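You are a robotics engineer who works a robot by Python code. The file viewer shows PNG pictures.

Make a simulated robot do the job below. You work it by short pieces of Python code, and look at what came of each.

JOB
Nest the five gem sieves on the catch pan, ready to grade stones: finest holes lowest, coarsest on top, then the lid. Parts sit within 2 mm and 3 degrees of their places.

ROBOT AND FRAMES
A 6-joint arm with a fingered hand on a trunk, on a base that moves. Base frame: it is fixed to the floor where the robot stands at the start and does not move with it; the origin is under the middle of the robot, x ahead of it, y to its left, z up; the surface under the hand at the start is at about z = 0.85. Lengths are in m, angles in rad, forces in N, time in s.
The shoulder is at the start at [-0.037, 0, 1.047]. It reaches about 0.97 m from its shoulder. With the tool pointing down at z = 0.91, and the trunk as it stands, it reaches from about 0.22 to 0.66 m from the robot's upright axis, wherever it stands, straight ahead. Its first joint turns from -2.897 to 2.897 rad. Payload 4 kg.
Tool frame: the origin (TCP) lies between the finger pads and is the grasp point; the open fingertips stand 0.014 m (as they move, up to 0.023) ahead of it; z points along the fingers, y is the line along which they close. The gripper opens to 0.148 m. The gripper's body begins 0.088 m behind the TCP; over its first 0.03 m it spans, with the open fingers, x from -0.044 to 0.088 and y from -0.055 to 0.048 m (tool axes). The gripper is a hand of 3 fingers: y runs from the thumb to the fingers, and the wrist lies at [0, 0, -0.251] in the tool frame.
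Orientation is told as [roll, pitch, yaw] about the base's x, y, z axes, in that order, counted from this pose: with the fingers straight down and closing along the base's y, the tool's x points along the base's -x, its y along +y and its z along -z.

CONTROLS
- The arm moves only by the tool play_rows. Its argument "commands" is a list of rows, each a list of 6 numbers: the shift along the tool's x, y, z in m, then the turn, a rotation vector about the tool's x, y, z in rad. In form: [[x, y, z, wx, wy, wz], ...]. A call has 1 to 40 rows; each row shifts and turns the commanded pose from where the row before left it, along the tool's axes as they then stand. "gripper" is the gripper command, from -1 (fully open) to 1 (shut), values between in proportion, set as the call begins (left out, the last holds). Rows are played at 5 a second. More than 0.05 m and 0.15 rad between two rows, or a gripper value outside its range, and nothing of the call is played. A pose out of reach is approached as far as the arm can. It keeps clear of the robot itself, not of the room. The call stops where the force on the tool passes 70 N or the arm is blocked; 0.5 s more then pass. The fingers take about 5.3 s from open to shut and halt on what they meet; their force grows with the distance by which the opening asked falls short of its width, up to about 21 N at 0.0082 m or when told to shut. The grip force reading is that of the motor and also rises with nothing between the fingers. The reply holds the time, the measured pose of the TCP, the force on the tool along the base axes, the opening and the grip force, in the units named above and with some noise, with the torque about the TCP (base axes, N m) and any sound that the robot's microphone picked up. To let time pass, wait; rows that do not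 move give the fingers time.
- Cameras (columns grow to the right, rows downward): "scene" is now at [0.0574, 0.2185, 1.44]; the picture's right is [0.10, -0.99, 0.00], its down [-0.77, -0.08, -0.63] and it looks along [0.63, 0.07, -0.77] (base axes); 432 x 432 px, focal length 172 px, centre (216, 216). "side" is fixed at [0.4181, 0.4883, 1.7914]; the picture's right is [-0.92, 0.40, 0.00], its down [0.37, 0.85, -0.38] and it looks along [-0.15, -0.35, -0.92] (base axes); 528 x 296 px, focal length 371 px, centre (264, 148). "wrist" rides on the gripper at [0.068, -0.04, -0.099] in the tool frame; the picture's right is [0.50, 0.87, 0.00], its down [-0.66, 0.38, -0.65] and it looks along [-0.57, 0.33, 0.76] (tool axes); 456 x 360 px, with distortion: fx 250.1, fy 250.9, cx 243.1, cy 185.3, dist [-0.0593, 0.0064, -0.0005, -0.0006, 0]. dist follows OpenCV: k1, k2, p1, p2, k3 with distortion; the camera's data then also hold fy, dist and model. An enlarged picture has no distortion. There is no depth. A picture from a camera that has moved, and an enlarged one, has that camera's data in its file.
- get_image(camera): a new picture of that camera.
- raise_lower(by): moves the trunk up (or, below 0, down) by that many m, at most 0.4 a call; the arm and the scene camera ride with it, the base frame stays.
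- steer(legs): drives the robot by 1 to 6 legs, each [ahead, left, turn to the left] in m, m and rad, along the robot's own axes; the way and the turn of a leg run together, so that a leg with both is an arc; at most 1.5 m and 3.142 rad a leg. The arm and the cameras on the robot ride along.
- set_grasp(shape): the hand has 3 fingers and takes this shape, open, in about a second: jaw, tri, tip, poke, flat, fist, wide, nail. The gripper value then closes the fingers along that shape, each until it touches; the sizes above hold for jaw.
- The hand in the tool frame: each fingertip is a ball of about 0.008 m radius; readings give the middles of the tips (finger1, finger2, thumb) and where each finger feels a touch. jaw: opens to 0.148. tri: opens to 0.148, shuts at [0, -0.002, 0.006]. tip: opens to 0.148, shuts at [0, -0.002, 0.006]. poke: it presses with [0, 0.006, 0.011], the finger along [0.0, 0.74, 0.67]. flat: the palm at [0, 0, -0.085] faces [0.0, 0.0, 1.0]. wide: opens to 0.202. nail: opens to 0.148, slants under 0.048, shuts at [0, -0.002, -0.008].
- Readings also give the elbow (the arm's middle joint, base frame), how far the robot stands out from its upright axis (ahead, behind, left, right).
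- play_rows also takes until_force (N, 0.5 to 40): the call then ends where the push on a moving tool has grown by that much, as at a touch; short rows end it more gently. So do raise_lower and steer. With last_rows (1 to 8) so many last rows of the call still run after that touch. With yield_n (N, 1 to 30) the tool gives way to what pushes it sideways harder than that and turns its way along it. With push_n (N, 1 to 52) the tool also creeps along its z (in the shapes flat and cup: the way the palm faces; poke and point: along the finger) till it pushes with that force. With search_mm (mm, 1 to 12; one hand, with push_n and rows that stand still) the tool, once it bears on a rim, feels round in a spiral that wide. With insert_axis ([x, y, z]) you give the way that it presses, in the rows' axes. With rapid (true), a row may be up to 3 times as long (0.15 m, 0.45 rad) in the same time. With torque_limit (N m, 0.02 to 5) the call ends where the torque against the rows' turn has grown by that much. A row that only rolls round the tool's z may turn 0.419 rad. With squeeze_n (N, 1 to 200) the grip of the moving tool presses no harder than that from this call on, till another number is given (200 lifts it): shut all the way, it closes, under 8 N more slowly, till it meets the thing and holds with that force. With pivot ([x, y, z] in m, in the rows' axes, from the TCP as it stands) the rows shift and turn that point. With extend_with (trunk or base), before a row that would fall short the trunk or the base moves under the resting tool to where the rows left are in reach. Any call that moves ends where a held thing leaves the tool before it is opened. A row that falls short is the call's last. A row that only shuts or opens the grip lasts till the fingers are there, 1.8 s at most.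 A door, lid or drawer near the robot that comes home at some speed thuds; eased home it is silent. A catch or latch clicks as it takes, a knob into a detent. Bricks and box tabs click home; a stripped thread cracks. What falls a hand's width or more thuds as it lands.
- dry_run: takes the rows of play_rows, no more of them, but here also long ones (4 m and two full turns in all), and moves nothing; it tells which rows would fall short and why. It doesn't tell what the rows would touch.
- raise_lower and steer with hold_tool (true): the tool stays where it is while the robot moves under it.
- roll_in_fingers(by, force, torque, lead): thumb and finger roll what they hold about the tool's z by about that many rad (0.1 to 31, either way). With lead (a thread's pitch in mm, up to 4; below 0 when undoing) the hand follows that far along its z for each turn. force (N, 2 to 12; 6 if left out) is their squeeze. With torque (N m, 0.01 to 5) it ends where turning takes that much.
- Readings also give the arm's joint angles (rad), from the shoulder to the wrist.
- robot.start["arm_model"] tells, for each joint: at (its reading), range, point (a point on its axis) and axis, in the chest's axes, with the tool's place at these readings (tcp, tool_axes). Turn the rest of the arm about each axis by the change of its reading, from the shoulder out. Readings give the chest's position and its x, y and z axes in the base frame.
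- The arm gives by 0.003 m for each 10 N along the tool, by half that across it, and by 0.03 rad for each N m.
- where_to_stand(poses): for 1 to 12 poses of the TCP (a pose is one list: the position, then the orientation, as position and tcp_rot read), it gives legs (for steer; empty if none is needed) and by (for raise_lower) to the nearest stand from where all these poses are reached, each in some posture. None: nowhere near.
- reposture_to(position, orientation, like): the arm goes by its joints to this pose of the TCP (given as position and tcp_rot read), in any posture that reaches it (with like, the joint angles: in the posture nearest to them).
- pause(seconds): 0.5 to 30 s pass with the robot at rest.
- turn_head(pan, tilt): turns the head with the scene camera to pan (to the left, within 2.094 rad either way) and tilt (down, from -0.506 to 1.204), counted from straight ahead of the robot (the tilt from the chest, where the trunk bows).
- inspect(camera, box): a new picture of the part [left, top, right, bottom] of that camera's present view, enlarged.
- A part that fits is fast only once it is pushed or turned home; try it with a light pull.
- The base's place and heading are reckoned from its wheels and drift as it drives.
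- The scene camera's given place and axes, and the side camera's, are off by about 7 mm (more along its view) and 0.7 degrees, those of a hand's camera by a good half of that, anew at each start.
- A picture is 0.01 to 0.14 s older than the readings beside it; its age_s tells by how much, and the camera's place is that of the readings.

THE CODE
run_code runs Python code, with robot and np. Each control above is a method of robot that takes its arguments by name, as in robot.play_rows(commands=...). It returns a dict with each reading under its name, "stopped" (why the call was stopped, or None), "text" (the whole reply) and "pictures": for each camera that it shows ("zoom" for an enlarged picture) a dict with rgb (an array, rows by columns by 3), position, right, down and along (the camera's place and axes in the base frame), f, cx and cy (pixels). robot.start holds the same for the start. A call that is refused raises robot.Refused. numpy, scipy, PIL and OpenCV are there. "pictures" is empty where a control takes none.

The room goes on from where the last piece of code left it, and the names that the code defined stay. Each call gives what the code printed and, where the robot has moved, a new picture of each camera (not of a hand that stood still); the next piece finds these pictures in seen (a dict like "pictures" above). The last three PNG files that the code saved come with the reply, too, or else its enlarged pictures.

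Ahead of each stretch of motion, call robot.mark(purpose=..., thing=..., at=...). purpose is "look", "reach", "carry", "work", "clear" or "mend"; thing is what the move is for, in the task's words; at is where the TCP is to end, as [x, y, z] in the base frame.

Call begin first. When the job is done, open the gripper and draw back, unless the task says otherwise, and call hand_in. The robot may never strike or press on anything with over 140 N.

Request:
begin()

```text
The code runs in /workdir/runs/start0.
time_s: 0.0
position: [0.3449, -0.033, 1.1357]
tcp_rot: [-0.002, 0.0, -0.001]
force: [0.2, -1.0, -0.3]
wrist_torque: [0.04, 0.0, 0.01]
width: 0.1479
gripper_force: 0.0
shape: jaw
fingertips: [[0.0714, 0.0409, 0.0061], [-0.0715, 0.0412, 0.006], [-0.0007, -0.082, 0.0057]]
joint angles: [0.106, -0.183, 0.0, 1.782, 0.019, 1.363, -1.679]
elbow: [0.0015, 0.0025, 1.4209]
trunk travel left (down, up): [-0.198, 0.119]
robot x, y, heading: [0.0007, -0.0009, -0.0]
stands out: [0.427, 0.309, 0.333, 0.26]
chest position: [-0.0668, 0.0007, 1.0518]
chest axes: [[0.9838, 0.0, -0.1795], [0.0, 1.0, 0.0], [0.1795, 0.0, 0.9838]]
head pan, tilt: [0.105, 0.885]
at 0 s; pictures: scene, wrist, side
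```

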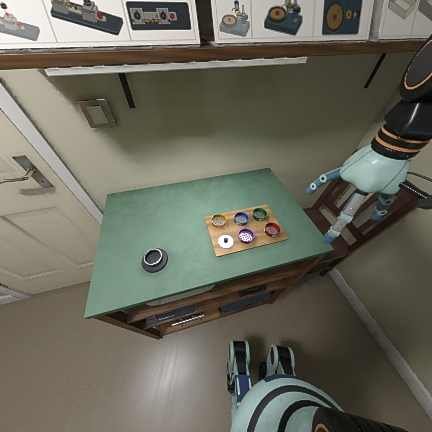

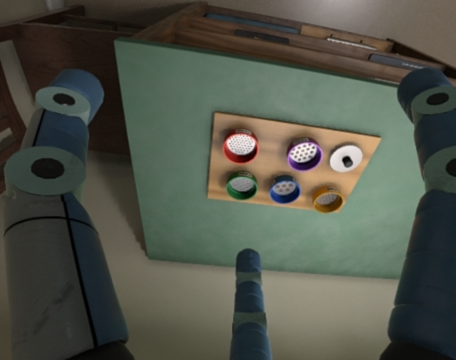

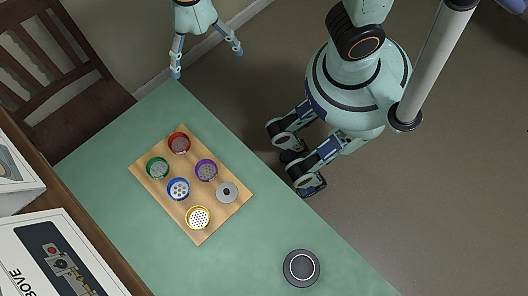

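```python
import json
print({k:(v if k not in('pictures',) else None) for k,v in robot.start.items()})
for k,p in robot.start['pictures'].items():
    print(k,{a:(b if a!='rgb' else b.shape) for a,b in p.items()})
r1=robot.inspect(camera='side',box=[120,110,260,250])
r2=robot.inspect(camera='wrist',box=[205,100,385,230])
r3=robot.inspect(camera='side',box=[270,238,330,296])
for r in (r1,r2,r3):
    print(r['text']); print({k:{a:(b if a!='rgb' else b.shape) for a,b in p.items()} for k,p in r['pictures'].items()})
```

```text
{'stopped': None, 'text': 'time_s: 0.0\nposition: [0.3449, -0.033, 1.1357]\ntcp_rot: [-0.002, 0.0, -0.001]\nforce: [0.2, -1.0, -0.3]\nwrist_torque: [0.04, 0.0, 0.01]\nwidth: 0.1479\ngripper_force: 0.0\nshape: jaw\nfingertips: [[0.0714, 0.0409, 0.0061], [-0.0715, 0.0412, 0.006], [-0.0007, -0.082, 0.0057]]\njoint angles: [0.106, -0.183, 0.0, 1.782, 0.019, 1.363, -1.679]\nelbow: [0.0015, 0.0025, 1.4209]\ntrunk travel left (down, up): [-0.198, 0.119]\nrobot x, y, heading: [0.0007, -0.0009, -0.0]\nstands out: [0.427, 0.309, 0.333, 0.26]\nchest position: [-0.0668, 0.0007, 1.0518]\nchest axes: [[0.9838, 0.0, -0.1795], [0.0, 1.0, 0.0], [0.1795, 0.0, 0.9838]]\nhead pan, tilt: [0.105, 0.885]', 'time_s': 0.0, 'position': [0.3449, -0.033, 1.1357], 'tcp_rot': [-0.002, 0.0, -0.001], 'force': [0.2, -1.0, -0.3], 'wrist_torque': [0.04, 0.0, 0.01], 'width': 0.1479, 'gripper_force': 0.0, 'shape': 'jaw', 'fingertips': [[0.0714, 0.0409, 0.0061], [-0.0715, 0.0412, 0.006], [-0.0007, -0.082, 0.0057]], 'joint angles': [0.106, -0.183, 0.0, 1.782, 0.019, 1.363, -1.679], 'elbow': [0.0015, 0.0025, 1.4209], 'trunk travel left (down, up)': [-0.198, 0.119], 'robot x, y, heading': [0.0007, -0.0009, -0.0], 'stands out': [0.427, 0.309, 0.333, 0.26], 'chest position': [-0.0668, 0.0007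, 1.0518], 'chest axes': [[0.9838, 0.0, -0.1795], [0.0, 1.0, 0.0], [0.1795, 0.0, 0.9838]], 'head pan, tilt': [0.105, 0.885], 'pictures': None, 'arm_model': {'at': [0.10629, -0.18309, 0.0, 1.7825, 0.01955, 1.36258, -1.67936], 'range': [[-2.86234, 2.86234], [-1.46608, 2.05949], [0.0, 0.0], [0.03491, 2.56563], [-2.86234, 2.86234], [-2.00713, 2.00713], [-3.00197, 3.00197]], 'point': [[0.03, 0.0, -0.1675], [0.03, 0.0, 0.0], [0.0097, 0.0022, 0.1104], [-0.0006, 0.0033, 0.3751], [0.1104, -0.0086, 0.4099], [0.344, -0.0335, 0.4032], [0.3566, -0.0335, 0.3343]], 'axis': [[0.0, 0.0, -1.0], [0.106, 0.9944, 0.0], [0.0, 0.0, 0.0], [0.106, 0.9944, 0.0], [0.994, -0.106, -0.0287], [0.1066, 0.9941, 0.0195], [0.1796, 0.0, -0.9837]], 'slides': [False, False, False, False, False, False, False], 'tcp': [0.389, -0.0335, 0.1566], 'tool_axes': [[-0.9837, 0.0, -0.1796], [0.0, 1.0, 0.0], [0.1796, 0.0, -0.9837]]}}
scene {'position': array([0.0574, 0.2185, 1.44  ]), 'right': array([ 0.1039, -0.9946,  0.    ]), 'down': array([-0.7697, -0.0804, -0.6333]), 'along': array([ 0.6299,  0.0658, -0.7739]), 'f': 172.2, 'cx': 216.0, 'cy': 216.0, 'age_s': 0.037, 'rgb': (432, 432, 3)}
wrist {'position': array([ 0.2761, -0.0738,  1.2367]), 'right': array([-5.006e-01,  8.656e-01, -3.000e-04]), 'down': array([0.6543, 0.3786, 0.6547]), 'along': array([ 0.5668,  0.3275, -0.7559]), 'f': 250.1, 'cx': 243.1, 'cy': 185.3, 'fy': 250.9, 'dist': array([-0.0593,  0.0064, -0.0005, -0.0006,  0.    ]), 'model': 'radial', 'age_s': 0.03, 'rgb': (360, 456, 3)}
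side {'position': array([0.4181, 0.4883, 1.7914]), 'right': array([-0.916 ,  0.4013,  0.    ]), 'down': array([ 0.3707,  0.8461, -0.383 ]), 'along': array([-0.1537, -0.3508, -0.9238]), 'f': 371.1, 'cx': 264.0, 'cy': 148.0, 'age_s': 0.094, 'rgb': (296, 528, 3)}
2.11 times; it has an f, cx and cy of its own
{'zoom': {'position': array([0.4181, 0.4883, 1.7914]), 'right': array([-0.916 ,  0.4013,  0.    ]), 'down': array([ 0.3707,  0.8461, -0.383 ]), 'along': array([-0.1537, -0.3508, -0.9238]), 'f': 784.5, 'cx': 420.5, 'cy': 80.3, 'age_s': 0.094, 'rgb': (296, 528, 3)}}
2.48 times; it has an f, cx and cy of its own
{'zoom': {'position': array([ 0.2761, -0.0738,  1.2367]), 'right': array([-5.006e-01,  8.656e-01, -3.000e-04]), 'down': array([0.6543, 0.3786, 0.6547]), 'along': array([ 0.5668,  0.3275, -0.7559]), 'f': 619.1, 'cx': 94.9, 'cy': 231.3, 'age_s': 0.03, 'rgb': (360, 456, 3)}}
5.10 times; it has an f, cx and cy of its own
{'zoom': {'position': array([0.4181, 0.4883, 1.7914]), 'right': array([-0.916 ,  0.4013,  0.    ]), 'down': array([ 0.3707,  0.8461, -0.383 ]), 'along': array([-0.1537, -0.3508, -0.9238]), 'f': 1893.7, 'cx': 80.3, 'cy': -459.3, 'age_s': 0.094, 'rgb': (296, 528, 3)}}
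at 0 s; pictures: 002_zoom.png, 003_zoom.png, 004_zoom.png
```

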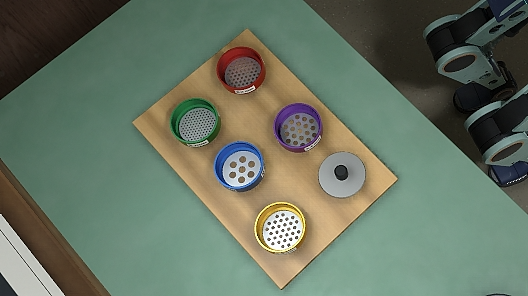

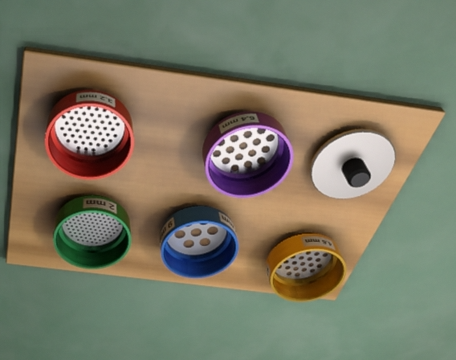

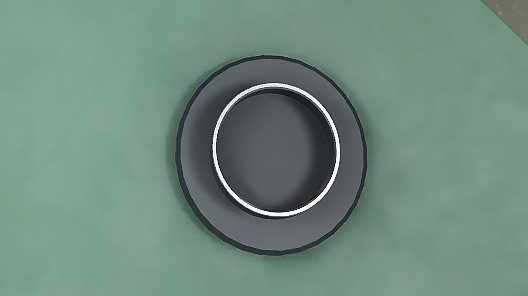

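```python
from PIL import Image
import cv2
def zoom(cam,box):
    return robot.inspect(camera=cam,box=box)['pictures']['zoom']
def tile(ps,cols,name,s=1):
    ims=[p['rgb'] if isinstance(p,dict) else p for p in ps]
    h=max(i.shape[0] for i in ims); w=max(i.shape[1] for i in ims)
    rows=(len(ims)+cols-1)//cols
    out=np.zeros((rows*h,cols*w,3),np.uint8)
    for n,i in enumerate(ims):
        out[(n//cols)*h:(n//cols)*h+i.shape[0],(n%cols)*w:(n%cols)*w+i.shape[1]]=i
    if s!=1: out=cv2.resize(out,None,fx=s,fy=s,interpolation=cv2.INTER_CUBIC)
    Image.fromarray(out).save(name)
wc={'red':(241,146),'green':(242,185),'blue':(285,188),'purple':(305,155),'yellow':(328,199),'lid':(346,158)}
W0={k:zoom('wrist',[u-36,v-28,u+36,v+28]) for k,(u,v) in wc.items()}
sc={'red':(179,143),'green':(157,168),'blue':(178,189),'purple':(206,170),'yellow':(198,217),'lid':(227,193),'pan':(301,268)}
S0={k:zoom('side',[u-25,v-24,u+25,v+24]) for k,(u,v) in sc.items()}
cc={'red':(272,230),'green':(260,214),'blue':(241,219),'purple':(246,236),'yellow':(218,221),'lid':(226,241),'pan':(154,259)}
C0={k:zoom('scene',[u-30,v-30,u+30,v+30]) for k,(u,v) in cc.items()}
tile(list(W0.values()),3,'w.png')
tile([p['rgb'][:,116:412] for p in S0.values()],4,'s.png',1.3)
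tile([C0[k] for k in ['red','purple','blue','yellow','lid','pan']],3,'c.png')
```

```text
at 0 s; pictures: w.png, s.png, c.png
```

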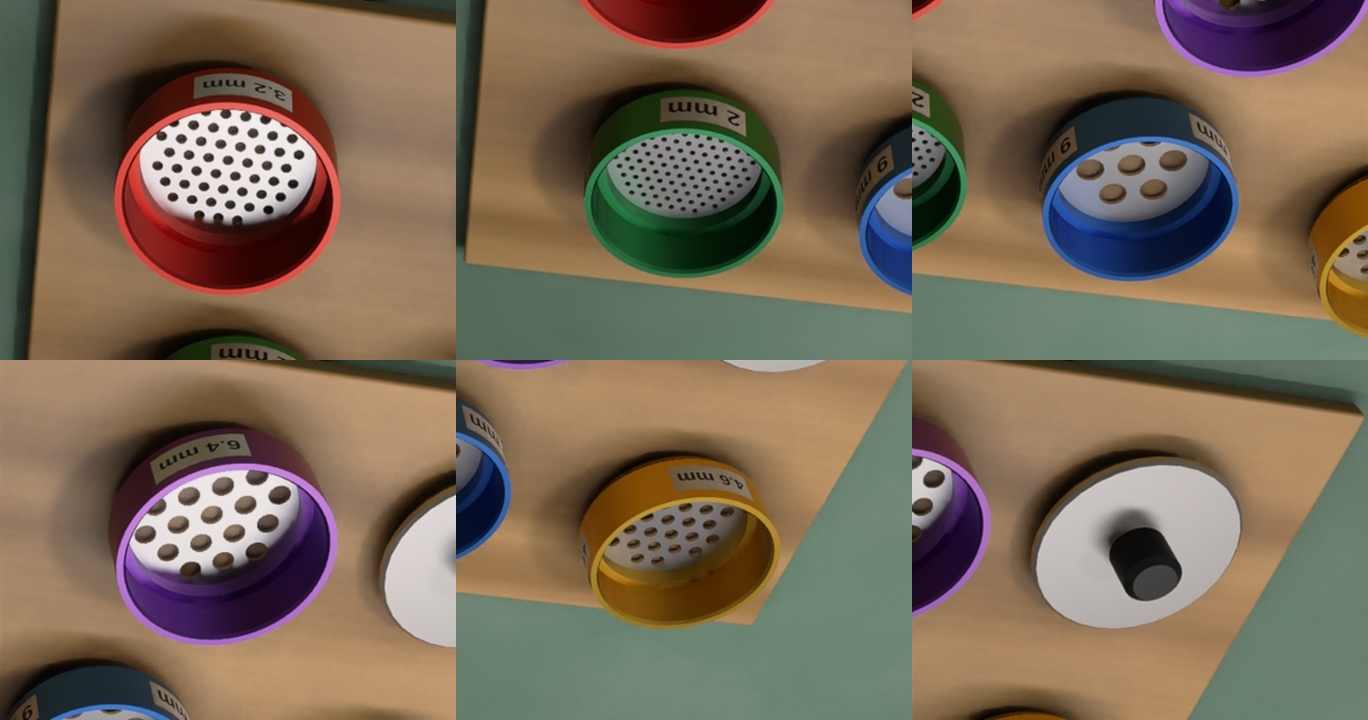

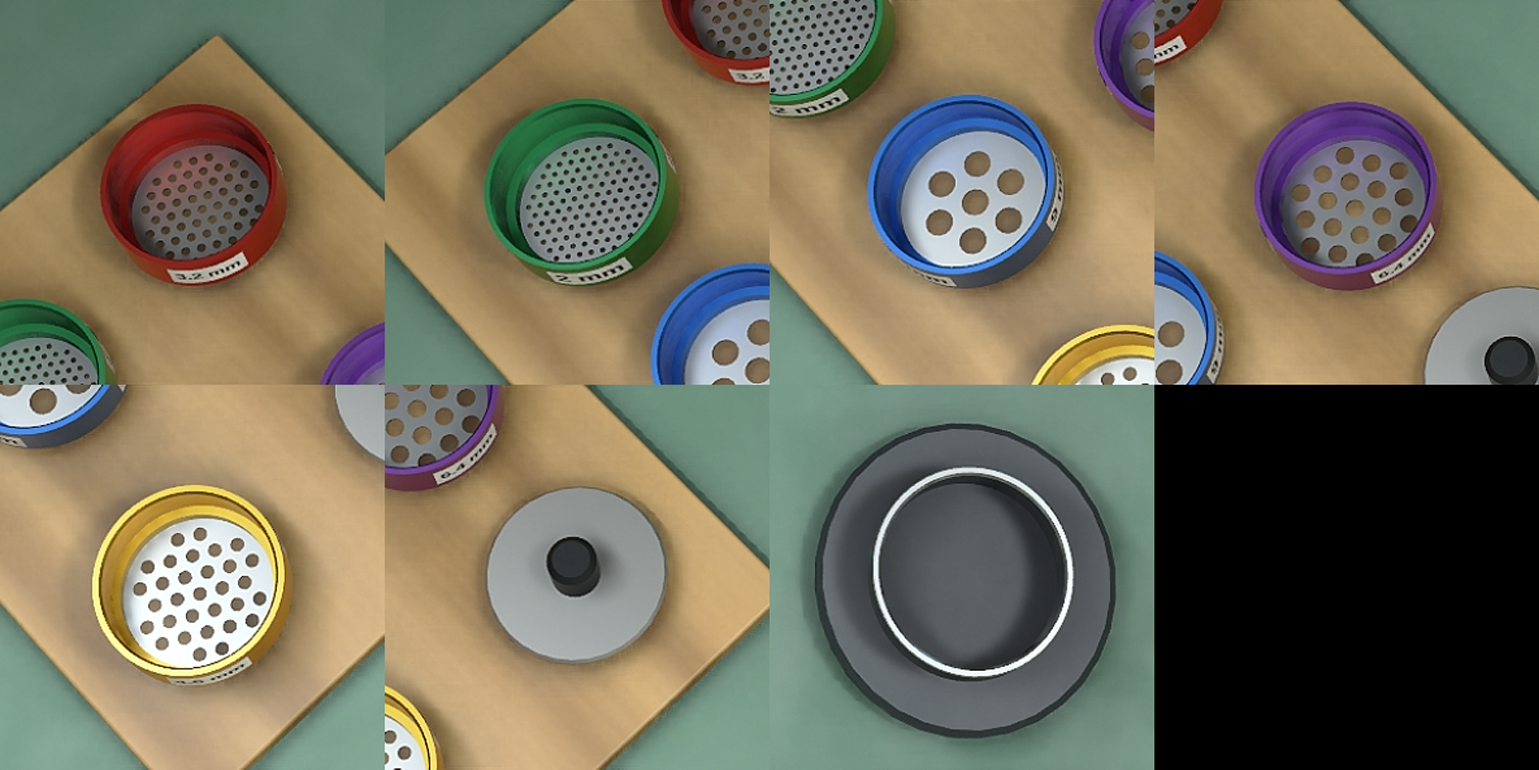

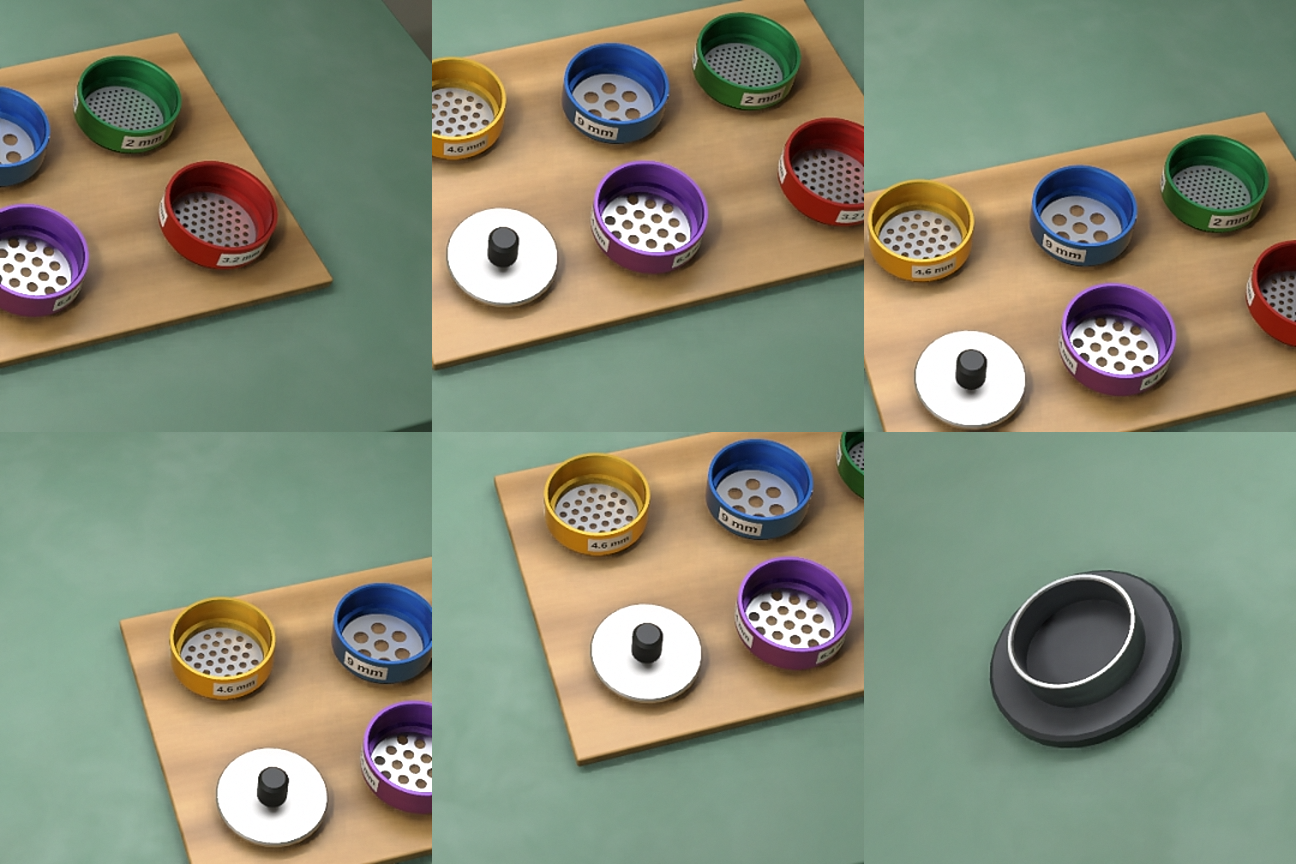

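```python
from scipy.optimize import least_squares
from scipy.spatial.transform import Rotation as Rot
from scipy.ndimage import map_coordinates, gaussian_filter
def camR(p):
    M=np.array([p['right'],p['down'],p['along']],float)
    U,_,Vt=np.linalg.svd(M); return U@Vt
def proj(p,X):
    d=(np.atleast_2d(X)-p['position'])@camR(p).T
    return np.c_[p['f']*d[:,0]/d[:,2]+p['cx'],p['f']*d[:,1]/d[:,2]+p['cy']]
def ray(p,uv):
    uv=np.atleast_2d(np.array(uv,float))
    d=np.c_[(uv[:,0]-p['cx'])/p['f'],(uv[:,1]-p['cy'])/p['f'],np.ones(len(uv))]@camR(p)
    return d/np.linalg.norm(d,axis=1)[:,None]
def onz(p,uv,z):
    d=ray(p,uv); t=(z-p['position'][2])/d[:,2]
    return p['position']+d*t[:,None]
def tri(obs):
    A=np.zeros((3,3));b=np.zeros(3)
    for p,uv in obs:
        d=ray(p,uv)[0];M=np.eye(3)-np.outer(d,d);A+=M;b+=M@p['position']
    X=np.linalg.solve(A,b)
    res=[np.linalg.norm(np.cross(X-p['position'],ray(p,uv)[0])) for p,uv in obs]
    return X,res
np.set_printoptions(precision=4,suppress=True,linewidth=150)
wp={'red':(228,198),'green':(683-456,202),'blue':(1140-912,208),'purple':(227,554-360),'yellow':(684-456,563-360),'lid':(1156-912,581-360)}
sp={'red':(189,184),'green':(575-385,183),'blue':(960-770,182),'purple':(1346-1154,186),'yellow':(189,581-385),'lid':(572-385,560-385),'pan':(973-770,572-385)}
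cp={'red':(219,203),'purple':(651-432,204),'blue':(1083-864,204),'yellow':(222,638-432),'lid':(648-432,635-432),'pan':(1072-864,631-432)}
for k in sp:
    obs=[(S0[k],(sp[k][0]/1.3+116,sp[k][1]/1.3))]
    if k in wp: obs.append((W0[k],wp[k]))
    if k in cp: obs.append((C0[k],cp[k]))
    X,res=tri(obs); print(k,X,np.array(res))
```

```text
red [0.4704 0.0369 0.8853] [0.0018 0.0023 0.0015]
green [0.5443 0.0805 0.887 ] [0.0019 0.0019]
blue [0.5124 0.1578 0.8864] [0.0019 0.0023 0.0027]
purple [0.4301 0.139  0.886 ] [0.0017 0.0019 0.0015]
yellow [0.4918 0.2495 0.8859] [0.002  0.0024 0.0028]
lid [0.4023 0.2148 0.886 ] [0.0017 0.0023 0.0024]
pan [0.3041 0.4596 0.8908] [0.0045 0.0045]
at 0 s; pictures: none, as the robot has not moved
```

```python
tile([W0['red']['rgb'][40:320,90:370],W0['lid']['rgb'][60:300,90:370]],2,'a.png',2.8)
tile([S0['blue']['rgb'][50:250,170:370],S0['yellow']['rgb'][50:250,170:370]],2,'b.png',4)
C1={k:zoom('scene',[u-17,v-17,u+17,v+17]) for k,(u,v) in cc.items()}
tile([C1[k] for k in ['pan','lid','yellow','blue']],2,'c.png',1.5)
```

```text
at 0 s; pictures: a.png, b.png, c.png
```

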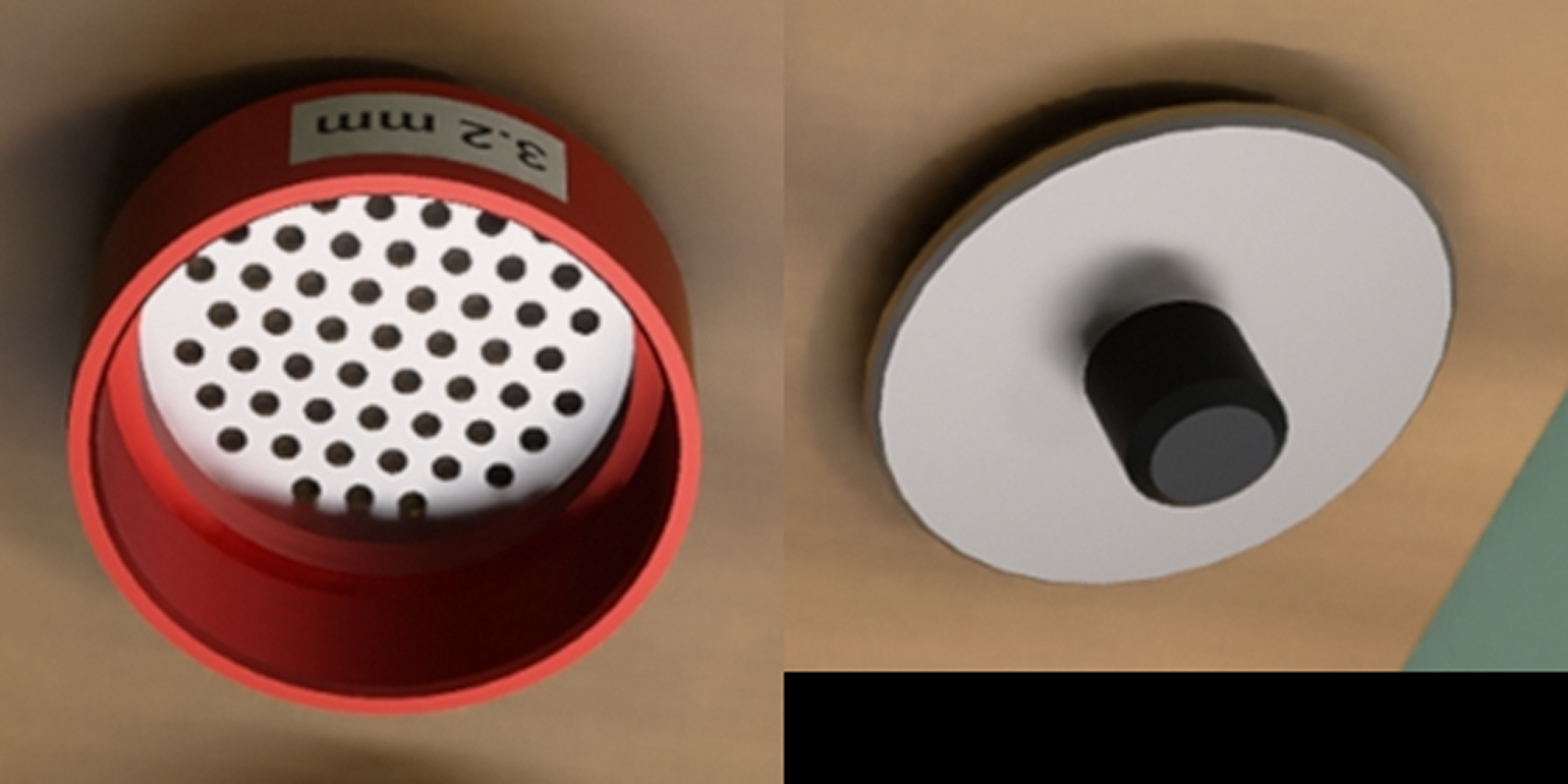

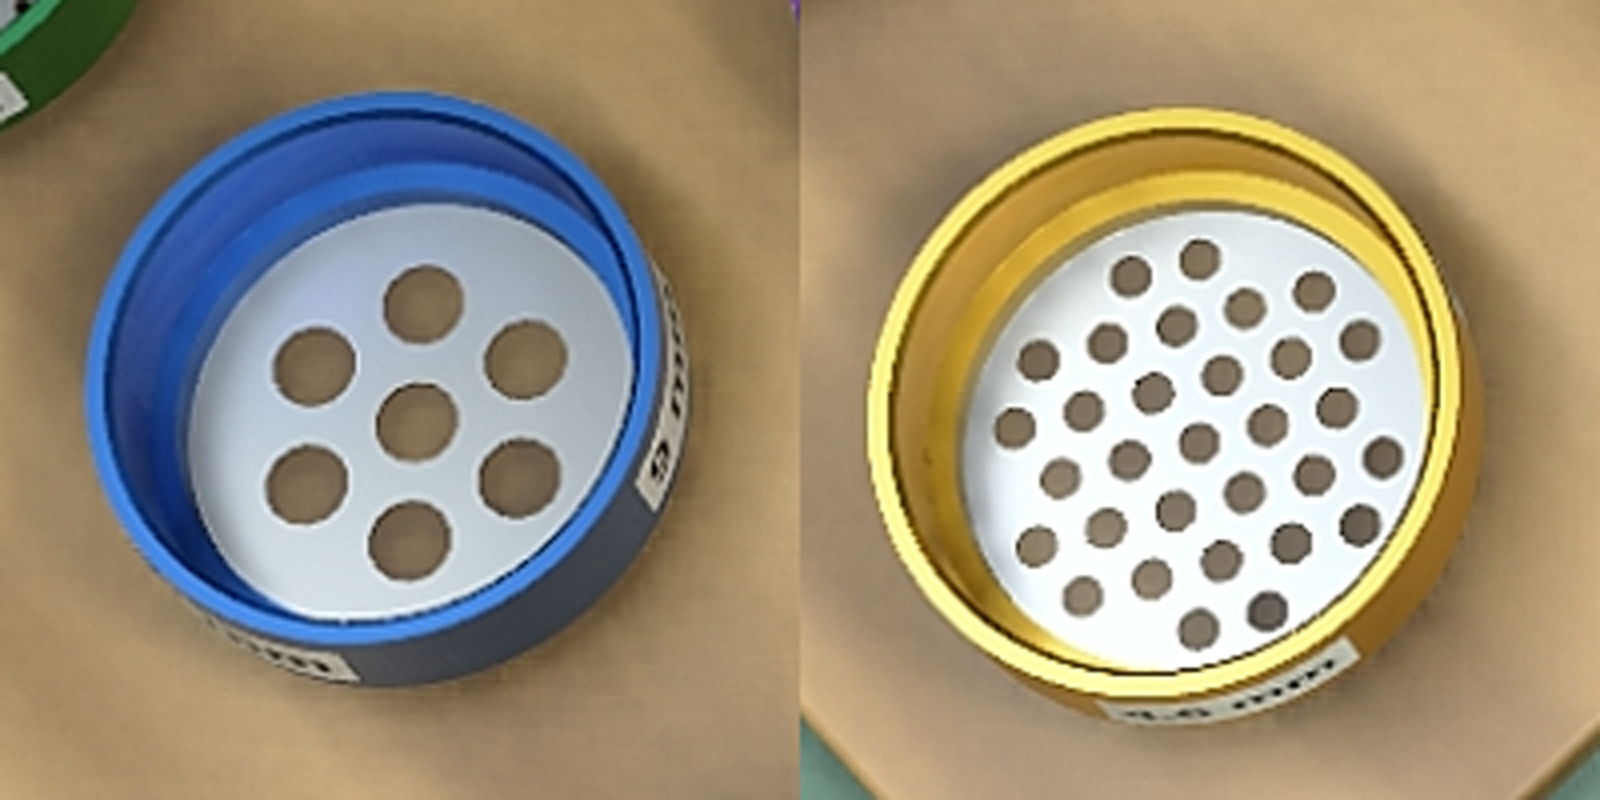

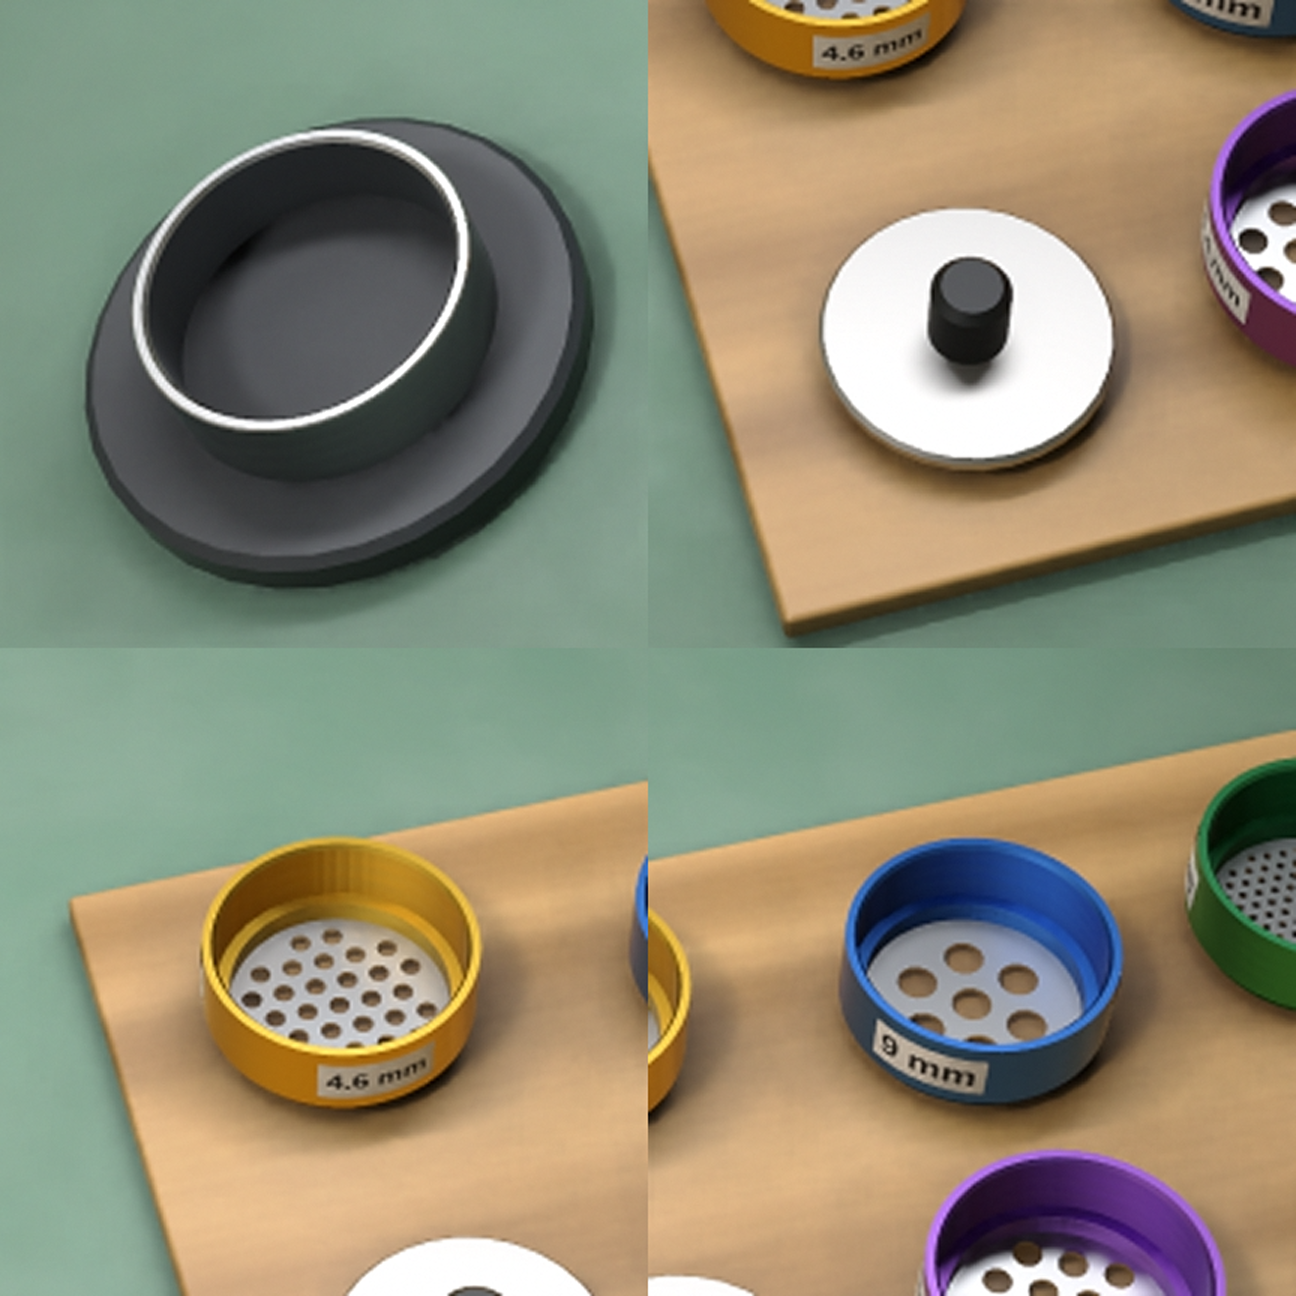

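```python
def circ(c,r,th,n=None):
    P=np.c_[r*np.cos(th),r*np.sin(th),np.zeros(len(th))]
    if n is not None: P=Rot.from_rotvec([n[0],n[1],0]).apply(P)
    return np.array(c)+P
def samp(img,uv):
    return np.stack([map_coordinates(img[...,c],[uv[:,1]-0.5,uv[:,0]-0.5],order=1,mode='nearest') for c in range(3)],-1)
def unwrap(p,c,rs,th,n=None,sig=0.6):
    img=gaussian_filter(p['rgb'].astype(float),(sig,sig,0))
    return np.stack([samp(img,proj(p,circ(c,r,th,n))) for r in rs],0)
TH=np.linspace(0,2*np.pi,180,endpoint=False)
def ringscore(p,img,c,ro,w,th=TH,n=None,d=0.0004):
    s=0
    for r,sg in ((ro,1),(ro-w,-1)):
        a=samp(img,proj(p,circ(c,r-d,th,n)));b=samp(img,proj(p,circ(c,r+d,th,n)))
        s+=np.mean(np.sqrt(np.linalg.norm(a-b,axis=1)+2))
    return s
from scipy.optimize import minimize
def fitring(p,c0,ro=0.03,w=0.002,th=TH,span=0.003):
    img=gaussian_filter(p['rgb'].astype(float),(0.6,0.6,0))
    best=[]
    for dx in np.arange(-span,span+1e-9,0.00075):
        for dy in np.arange(-span,span+1e-9,0.00075):
            for r in np.arange(ro-0.0015,ro+0.0016,0.00075):
                best.append((ringscore(p,img,[c0[0]+dx,c0[1]+dy,c0[2]],r,w,th[::3]),dx,dy,r))
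    best.sort(reverse=True)
    out=[]
    for _,dx,dy,r in best[:3]:
        f=lambda v:-ringscore(p,img,[c0[0]+v[0]/1e3,c0[1]+v[1]/1e3,c0[2]],v[2]/1e3,v[3]/1e3,th)
        x0=np.array([dx,dy,r,w])*1e3
        o=minimize(f,x0,method='Nelder-Mead',options=dict(initial_simplex=np.vstack([x0,x0+0.3*np.eye(4)]),xatol=0.005,fatol=1e-4))
        out.append((o.fun,o.x))
    out.sort(key=lambda a:a[0]); v=out[0][1]/1e3
    return np.array([c0[0]+v[0],c0[1]+v[1],c0[2]]),v[2],v[3],-out[0][0]
def draw(p,curves,s=2,col=(255,0,255)):
    im=cv2.resize(p['rgb'],None,fx=s,fy=s,interpolation=cv2.INTER_CUBIC)
    for X in curves:
        for u,v in proj(p,X)*s:
            if 0<=u<im.shape[1] and 0<=v<im.shape[0]: cv2.circle(im,(int(u),int(v)),1,col,-1)
    return im
fits={}
ims=[]
for k in ['green','red','yellow','purple','blue','pan']:
    for cam,D,pts in (('side',S0,{a:(b[0]/1.3+116,b[1]/1.3) for a,b in sp.items()}),('wrist',W0,wp),('scene',C1,None)):
        if k not in D: continue
        z=0.886
        if cam=='scene':
            c0=onz(C0[k],cp[k],z)[0] if k in cp else onz(C0['red'],(129,94),z)[0]
        else: c0=onz(D[k],pts[k],z)[0]
        c,ro,w,s=fitring(D[k],c0)
        fits[k,cam]=(D[k],c,ro,w)
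        print(k,cam,c,round(ro*1e3,2),round(w*1e3,2),round(s,2))
        im=draw(D[k],[circ(c,ro,TH[::3]),circ(c,ro-w,TH[::3])],1.5)
        u,v=(proj(D[k],c)[0]*1.5).astype(int)
        ims.append(im[max(v-180,0):v+180,max(u-190,0):u+190])
tile(ims[:9],3,'a.png');tile(ims[9:],3,'b.png')
```

```text
green side [0.5428 0.0812 0.886 ] 29.29 2.02 14.44
green wrist [0.5485 0.0812 0.886 ] 29.67 1.88 16.88
green scene [0.5442 0.0827 0.886 ] 29.72 1.82 14.43
red side [0.469  0.0361 0.886 ] 28.11 -0.0 12.04
red wrist [0.4736 0.0361 0.886 ] 29.66 1.99 21.48
red scene [0.469  0.0374 0.886 ] 29.75 1.85 14.5
yellow side [0.4906 0.2475 0.886 ] 29.29 1.78 26.09
yellow wrist [0.4948 0.2495 0.886 ] 29.76 1.91 15.51
yellow scene [0.4912 0.2518 0.886 ] 29.82 1.8 18.68
purple side [0.4289 0.1388 0.886 ] 29.28 1.78 14.95
purple wrist [0.4328 0.1385 0.886 ] 29.72 1.96 23.03
purple scene [0.4286 0.1405 0.886 ] 29.87 1.97 21.35
blue side [0.5108 0.1568 0.886 ] 29.33 2.05 19.59
blue wrist [0.5158 0.1577 0.886 ] 29.73 1.9 18.69
blue scene [0.5117 0.1596 0.886 ] 29.79 1.87 18.05
pan side [0.3062 0.4558 0.886 ] 29.07 1.57 31.49
pan scene [0.3043 0.4658 0.886 ] 29.83 1.62 29.42
at 0 s; pictures: a.png, b.png
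```

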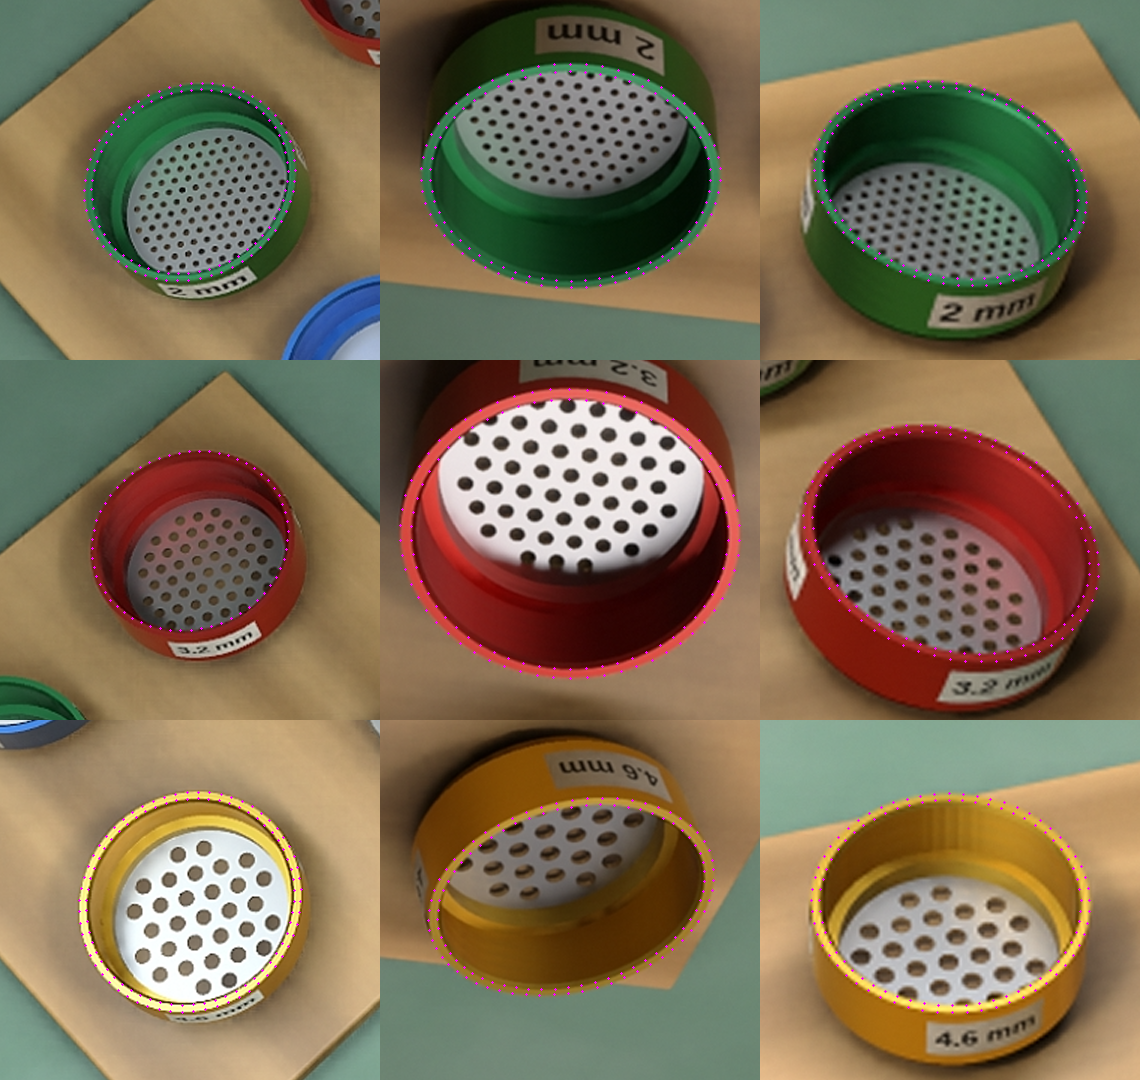

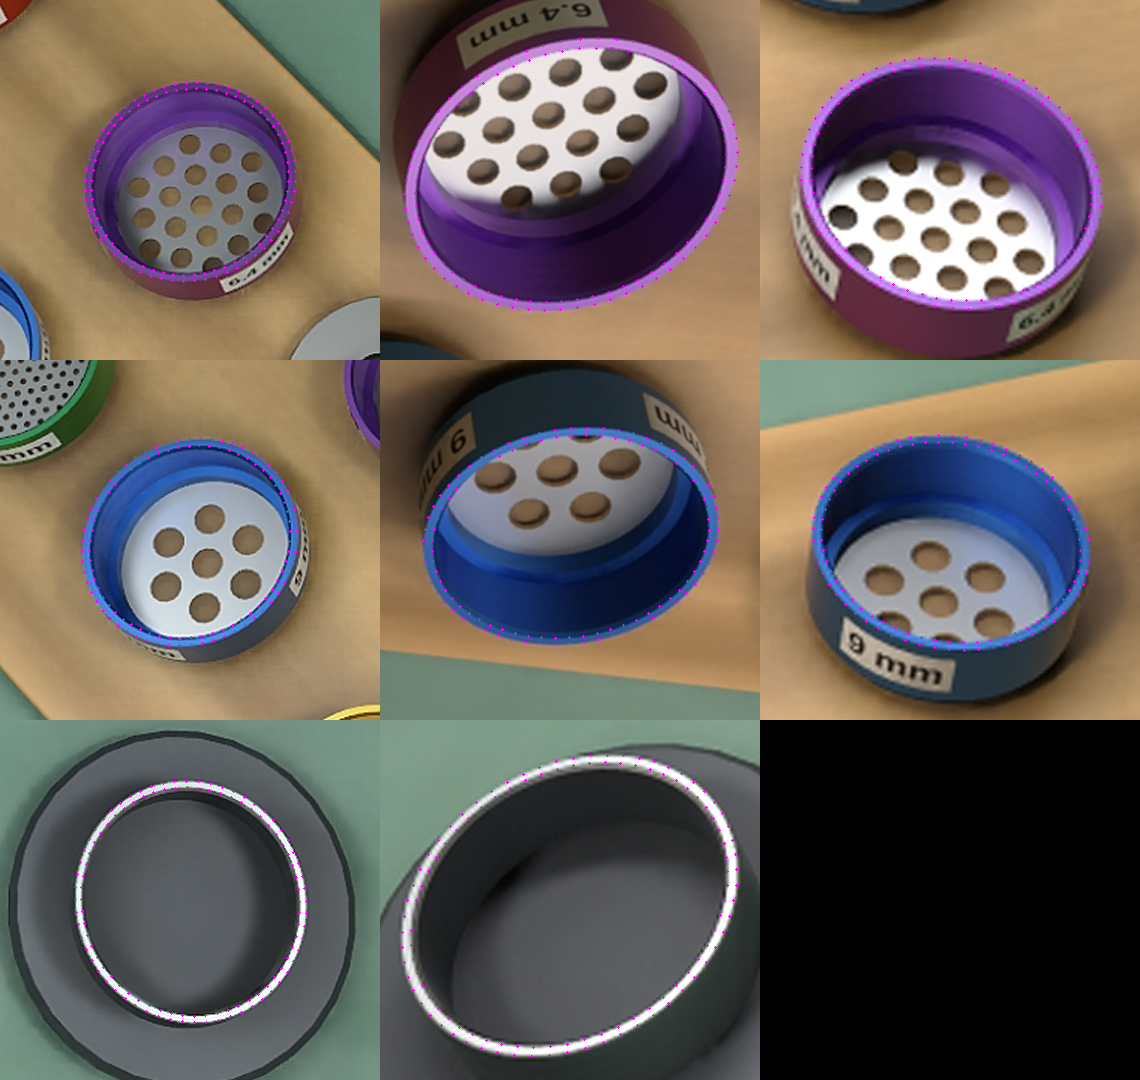

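```python
def wallprof(p,c,r,half=0.9,zs=np.arange(0.004,-0.04,-0.0001)):
    a=np.arctan2(*(p['position'][:2]-c[:2])[::-1])
    th=np.linspace(a-half,a+half,300)
    img=p['rgb'].astype(float)
    return np.stack([samp(img,proj(p,circ(c+np.array([0,0,z]),r,th))) for z in zs],0).astype(np.uint8)
ims=[]
for key in [('red','wrist'),('purple','wrist'),('yellow','wrist'),('yellow','scene'),('blue','scene'),('pan','scene')]:
    p,c,ro,w=fits[key]
    im=wallprof(p,c,ro).copy()
    for mm in range(0,40,5):
        cv2.line(im,(0,40+mm*10),(15,40+mm*10),(255,255,255),1);cv2.putText(im,str(mm),(18,44+mm*10),0,0.4,(255,255,255))
    ims.append(im)
tile(ims,3,'a.png',1.3)
# corners
Zs={'s1':zoom('side',[110,110,270,255]),'c1':zoom('scene',[198,180,296,278]),'w1':zoom('wrist',[200,100,390,225])}
tile([Zs['s1']],1,'b.png',2.5)
tile([Zs['c1'],Zs['w1']],2,'c.png',1.7)
```

```text
at 0 s; pictures: a.png, b.png, c.png
```

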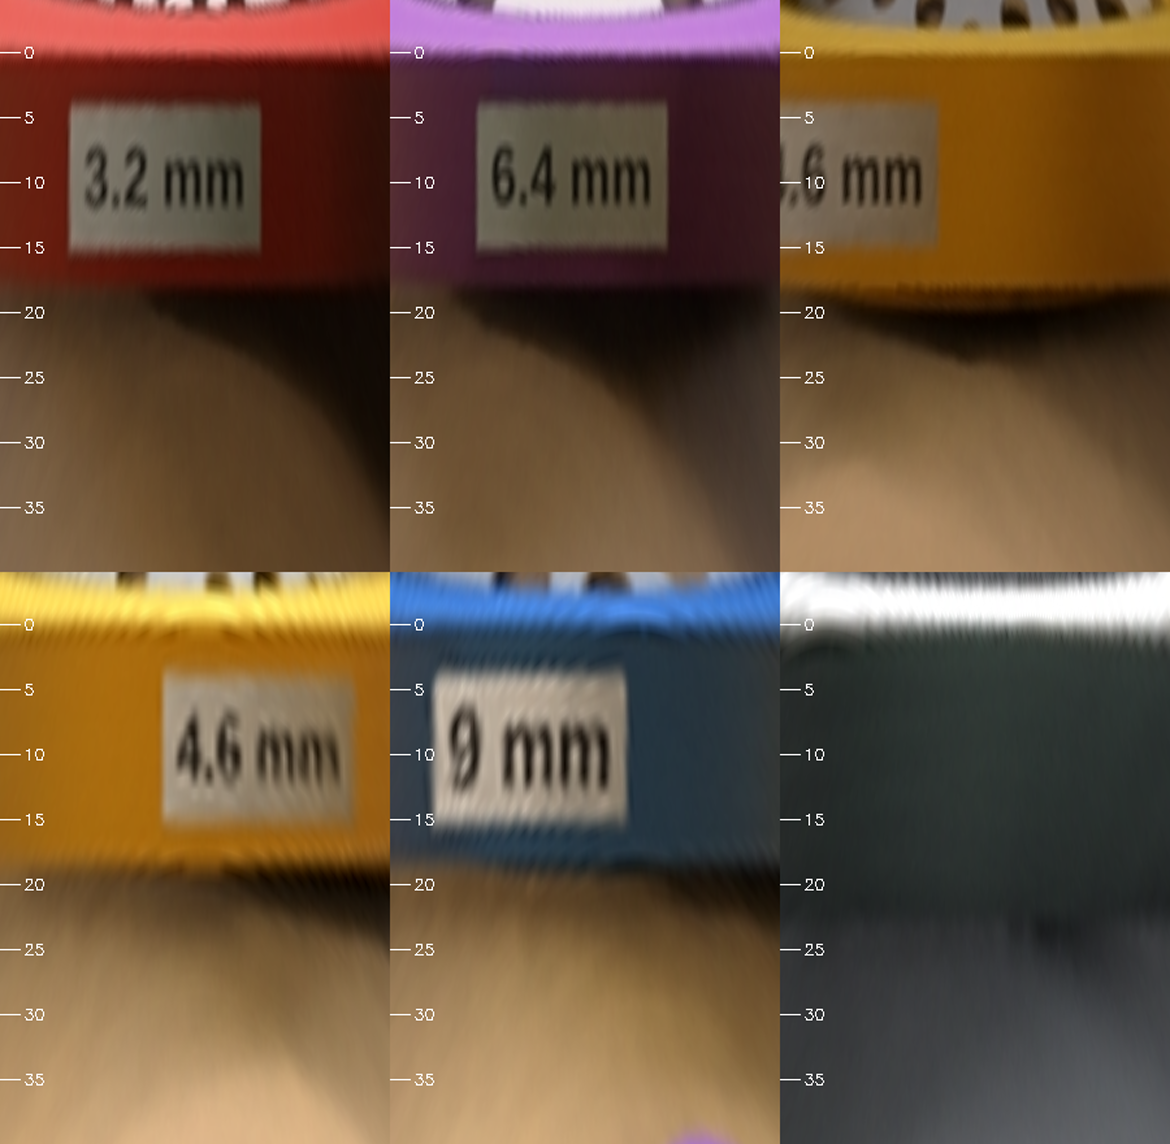

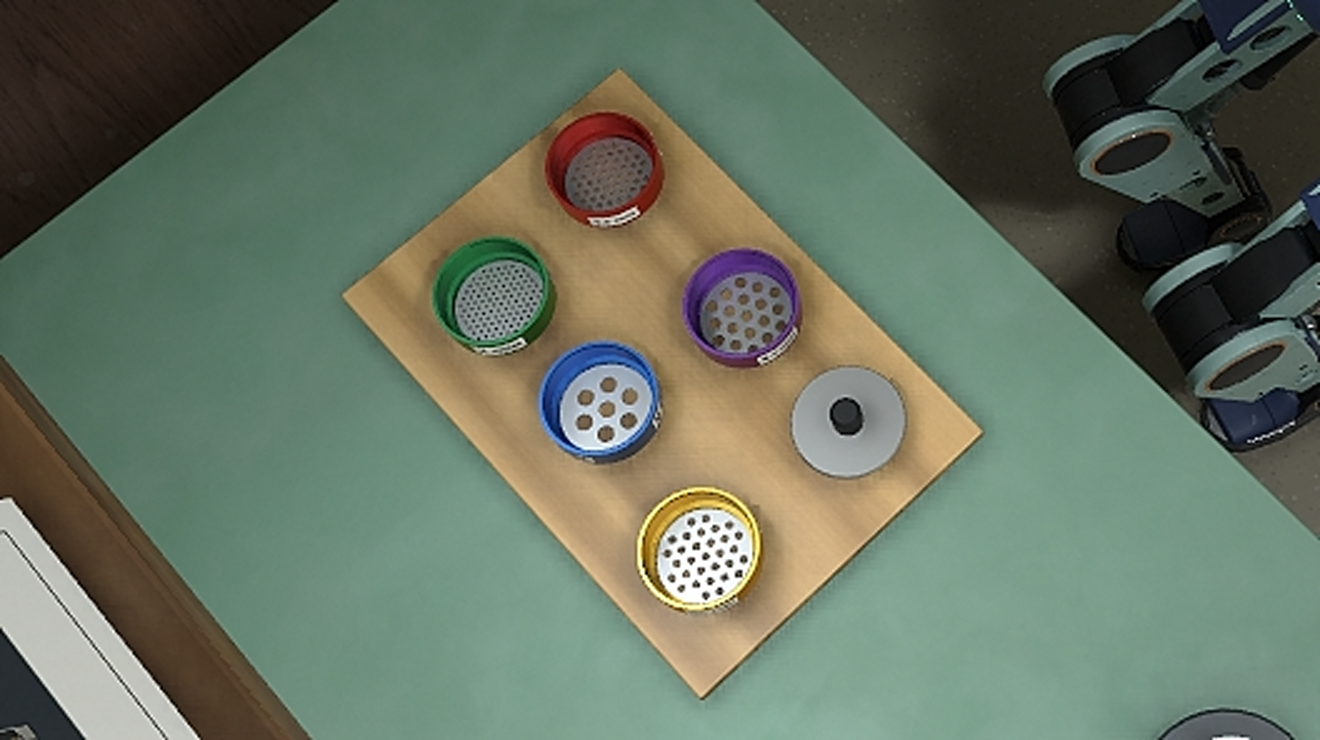

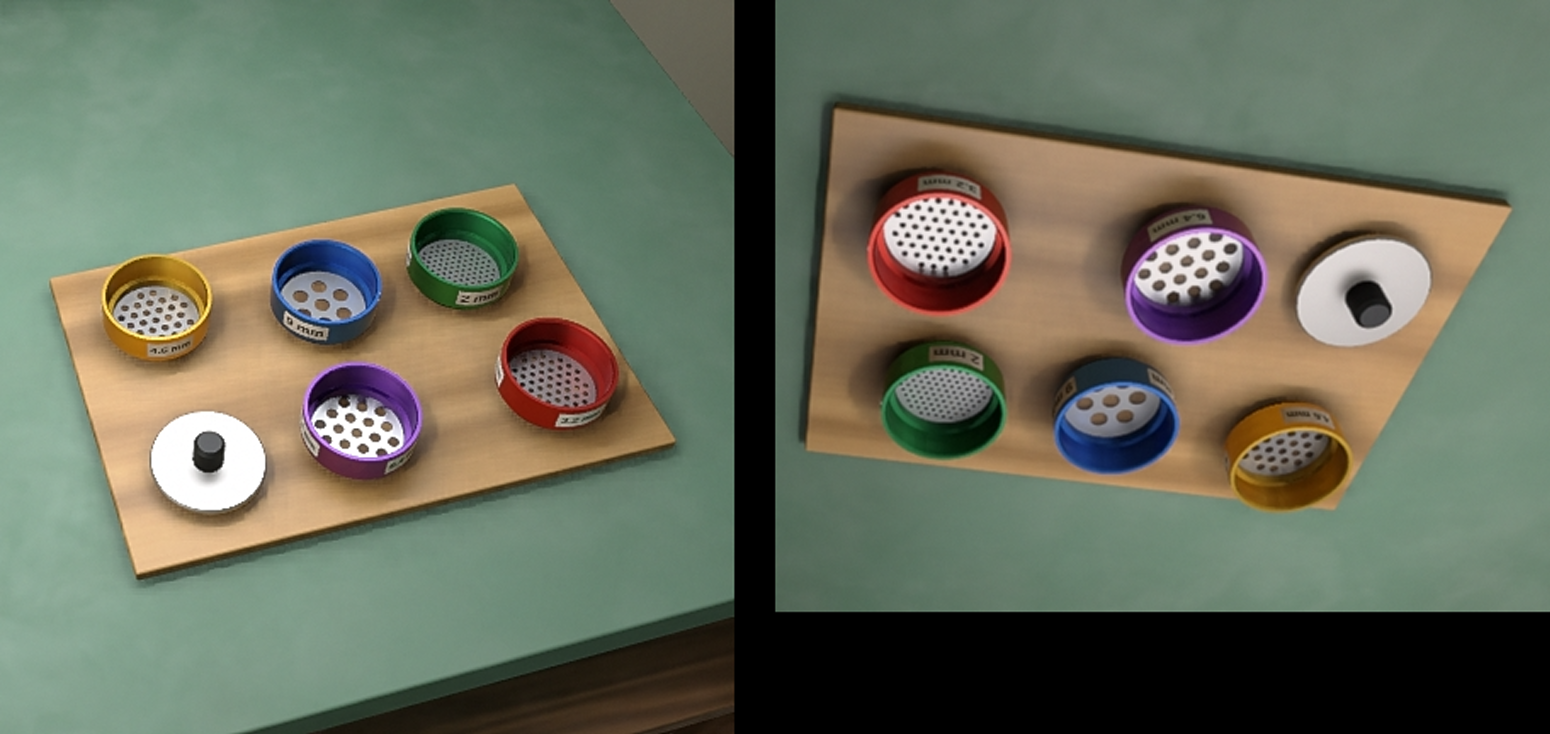

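```python
R0=np.diag([-1.,1,-1])
def Rtool(rpy): return Rot.from_euler('xyz',rpy).as_matrix()@R0
st=robot.start
def tips(r): return np.array(r['position'])+np.array(r['fingertips'])@Rtool(r['tcp_rot']).T
T=tips(st);print(T)
ims=[]
for cam in ('side','scene'):
    uv=proj(st['pictures'][cam],T);print(uv)
pa=zoom('side',[150,0,270,90]);pb=zoom('scene',[295,130,425,260])
tile([draw(pa,[T],2.8)],1,'a.png');tile([draw(pb,[T],2.5)],1,'b.png')
pw=zoom('wrist',[0,0,456,360]); tile([draw(pw,[T],2.5)],1,'c.png');print(pw['f'],pw['cx'],pw['cy'])
```

```text
[[ 0.2735  0.008   1.1295]
 [ 0.4164  0.0081  1.1296]
 [ 0.3455 -0.115   1.1302]]
[[236.08    52.4574]
 [173.0475  74.9962]
 [185.8176  21.5143]]
[[326.119  238.4152]
 [309.8214 192.0751]
 [371.9529 216.5489]]
230.1 243.8 184.9
at 0 s; pictures: a.png, b.png, c.png
```

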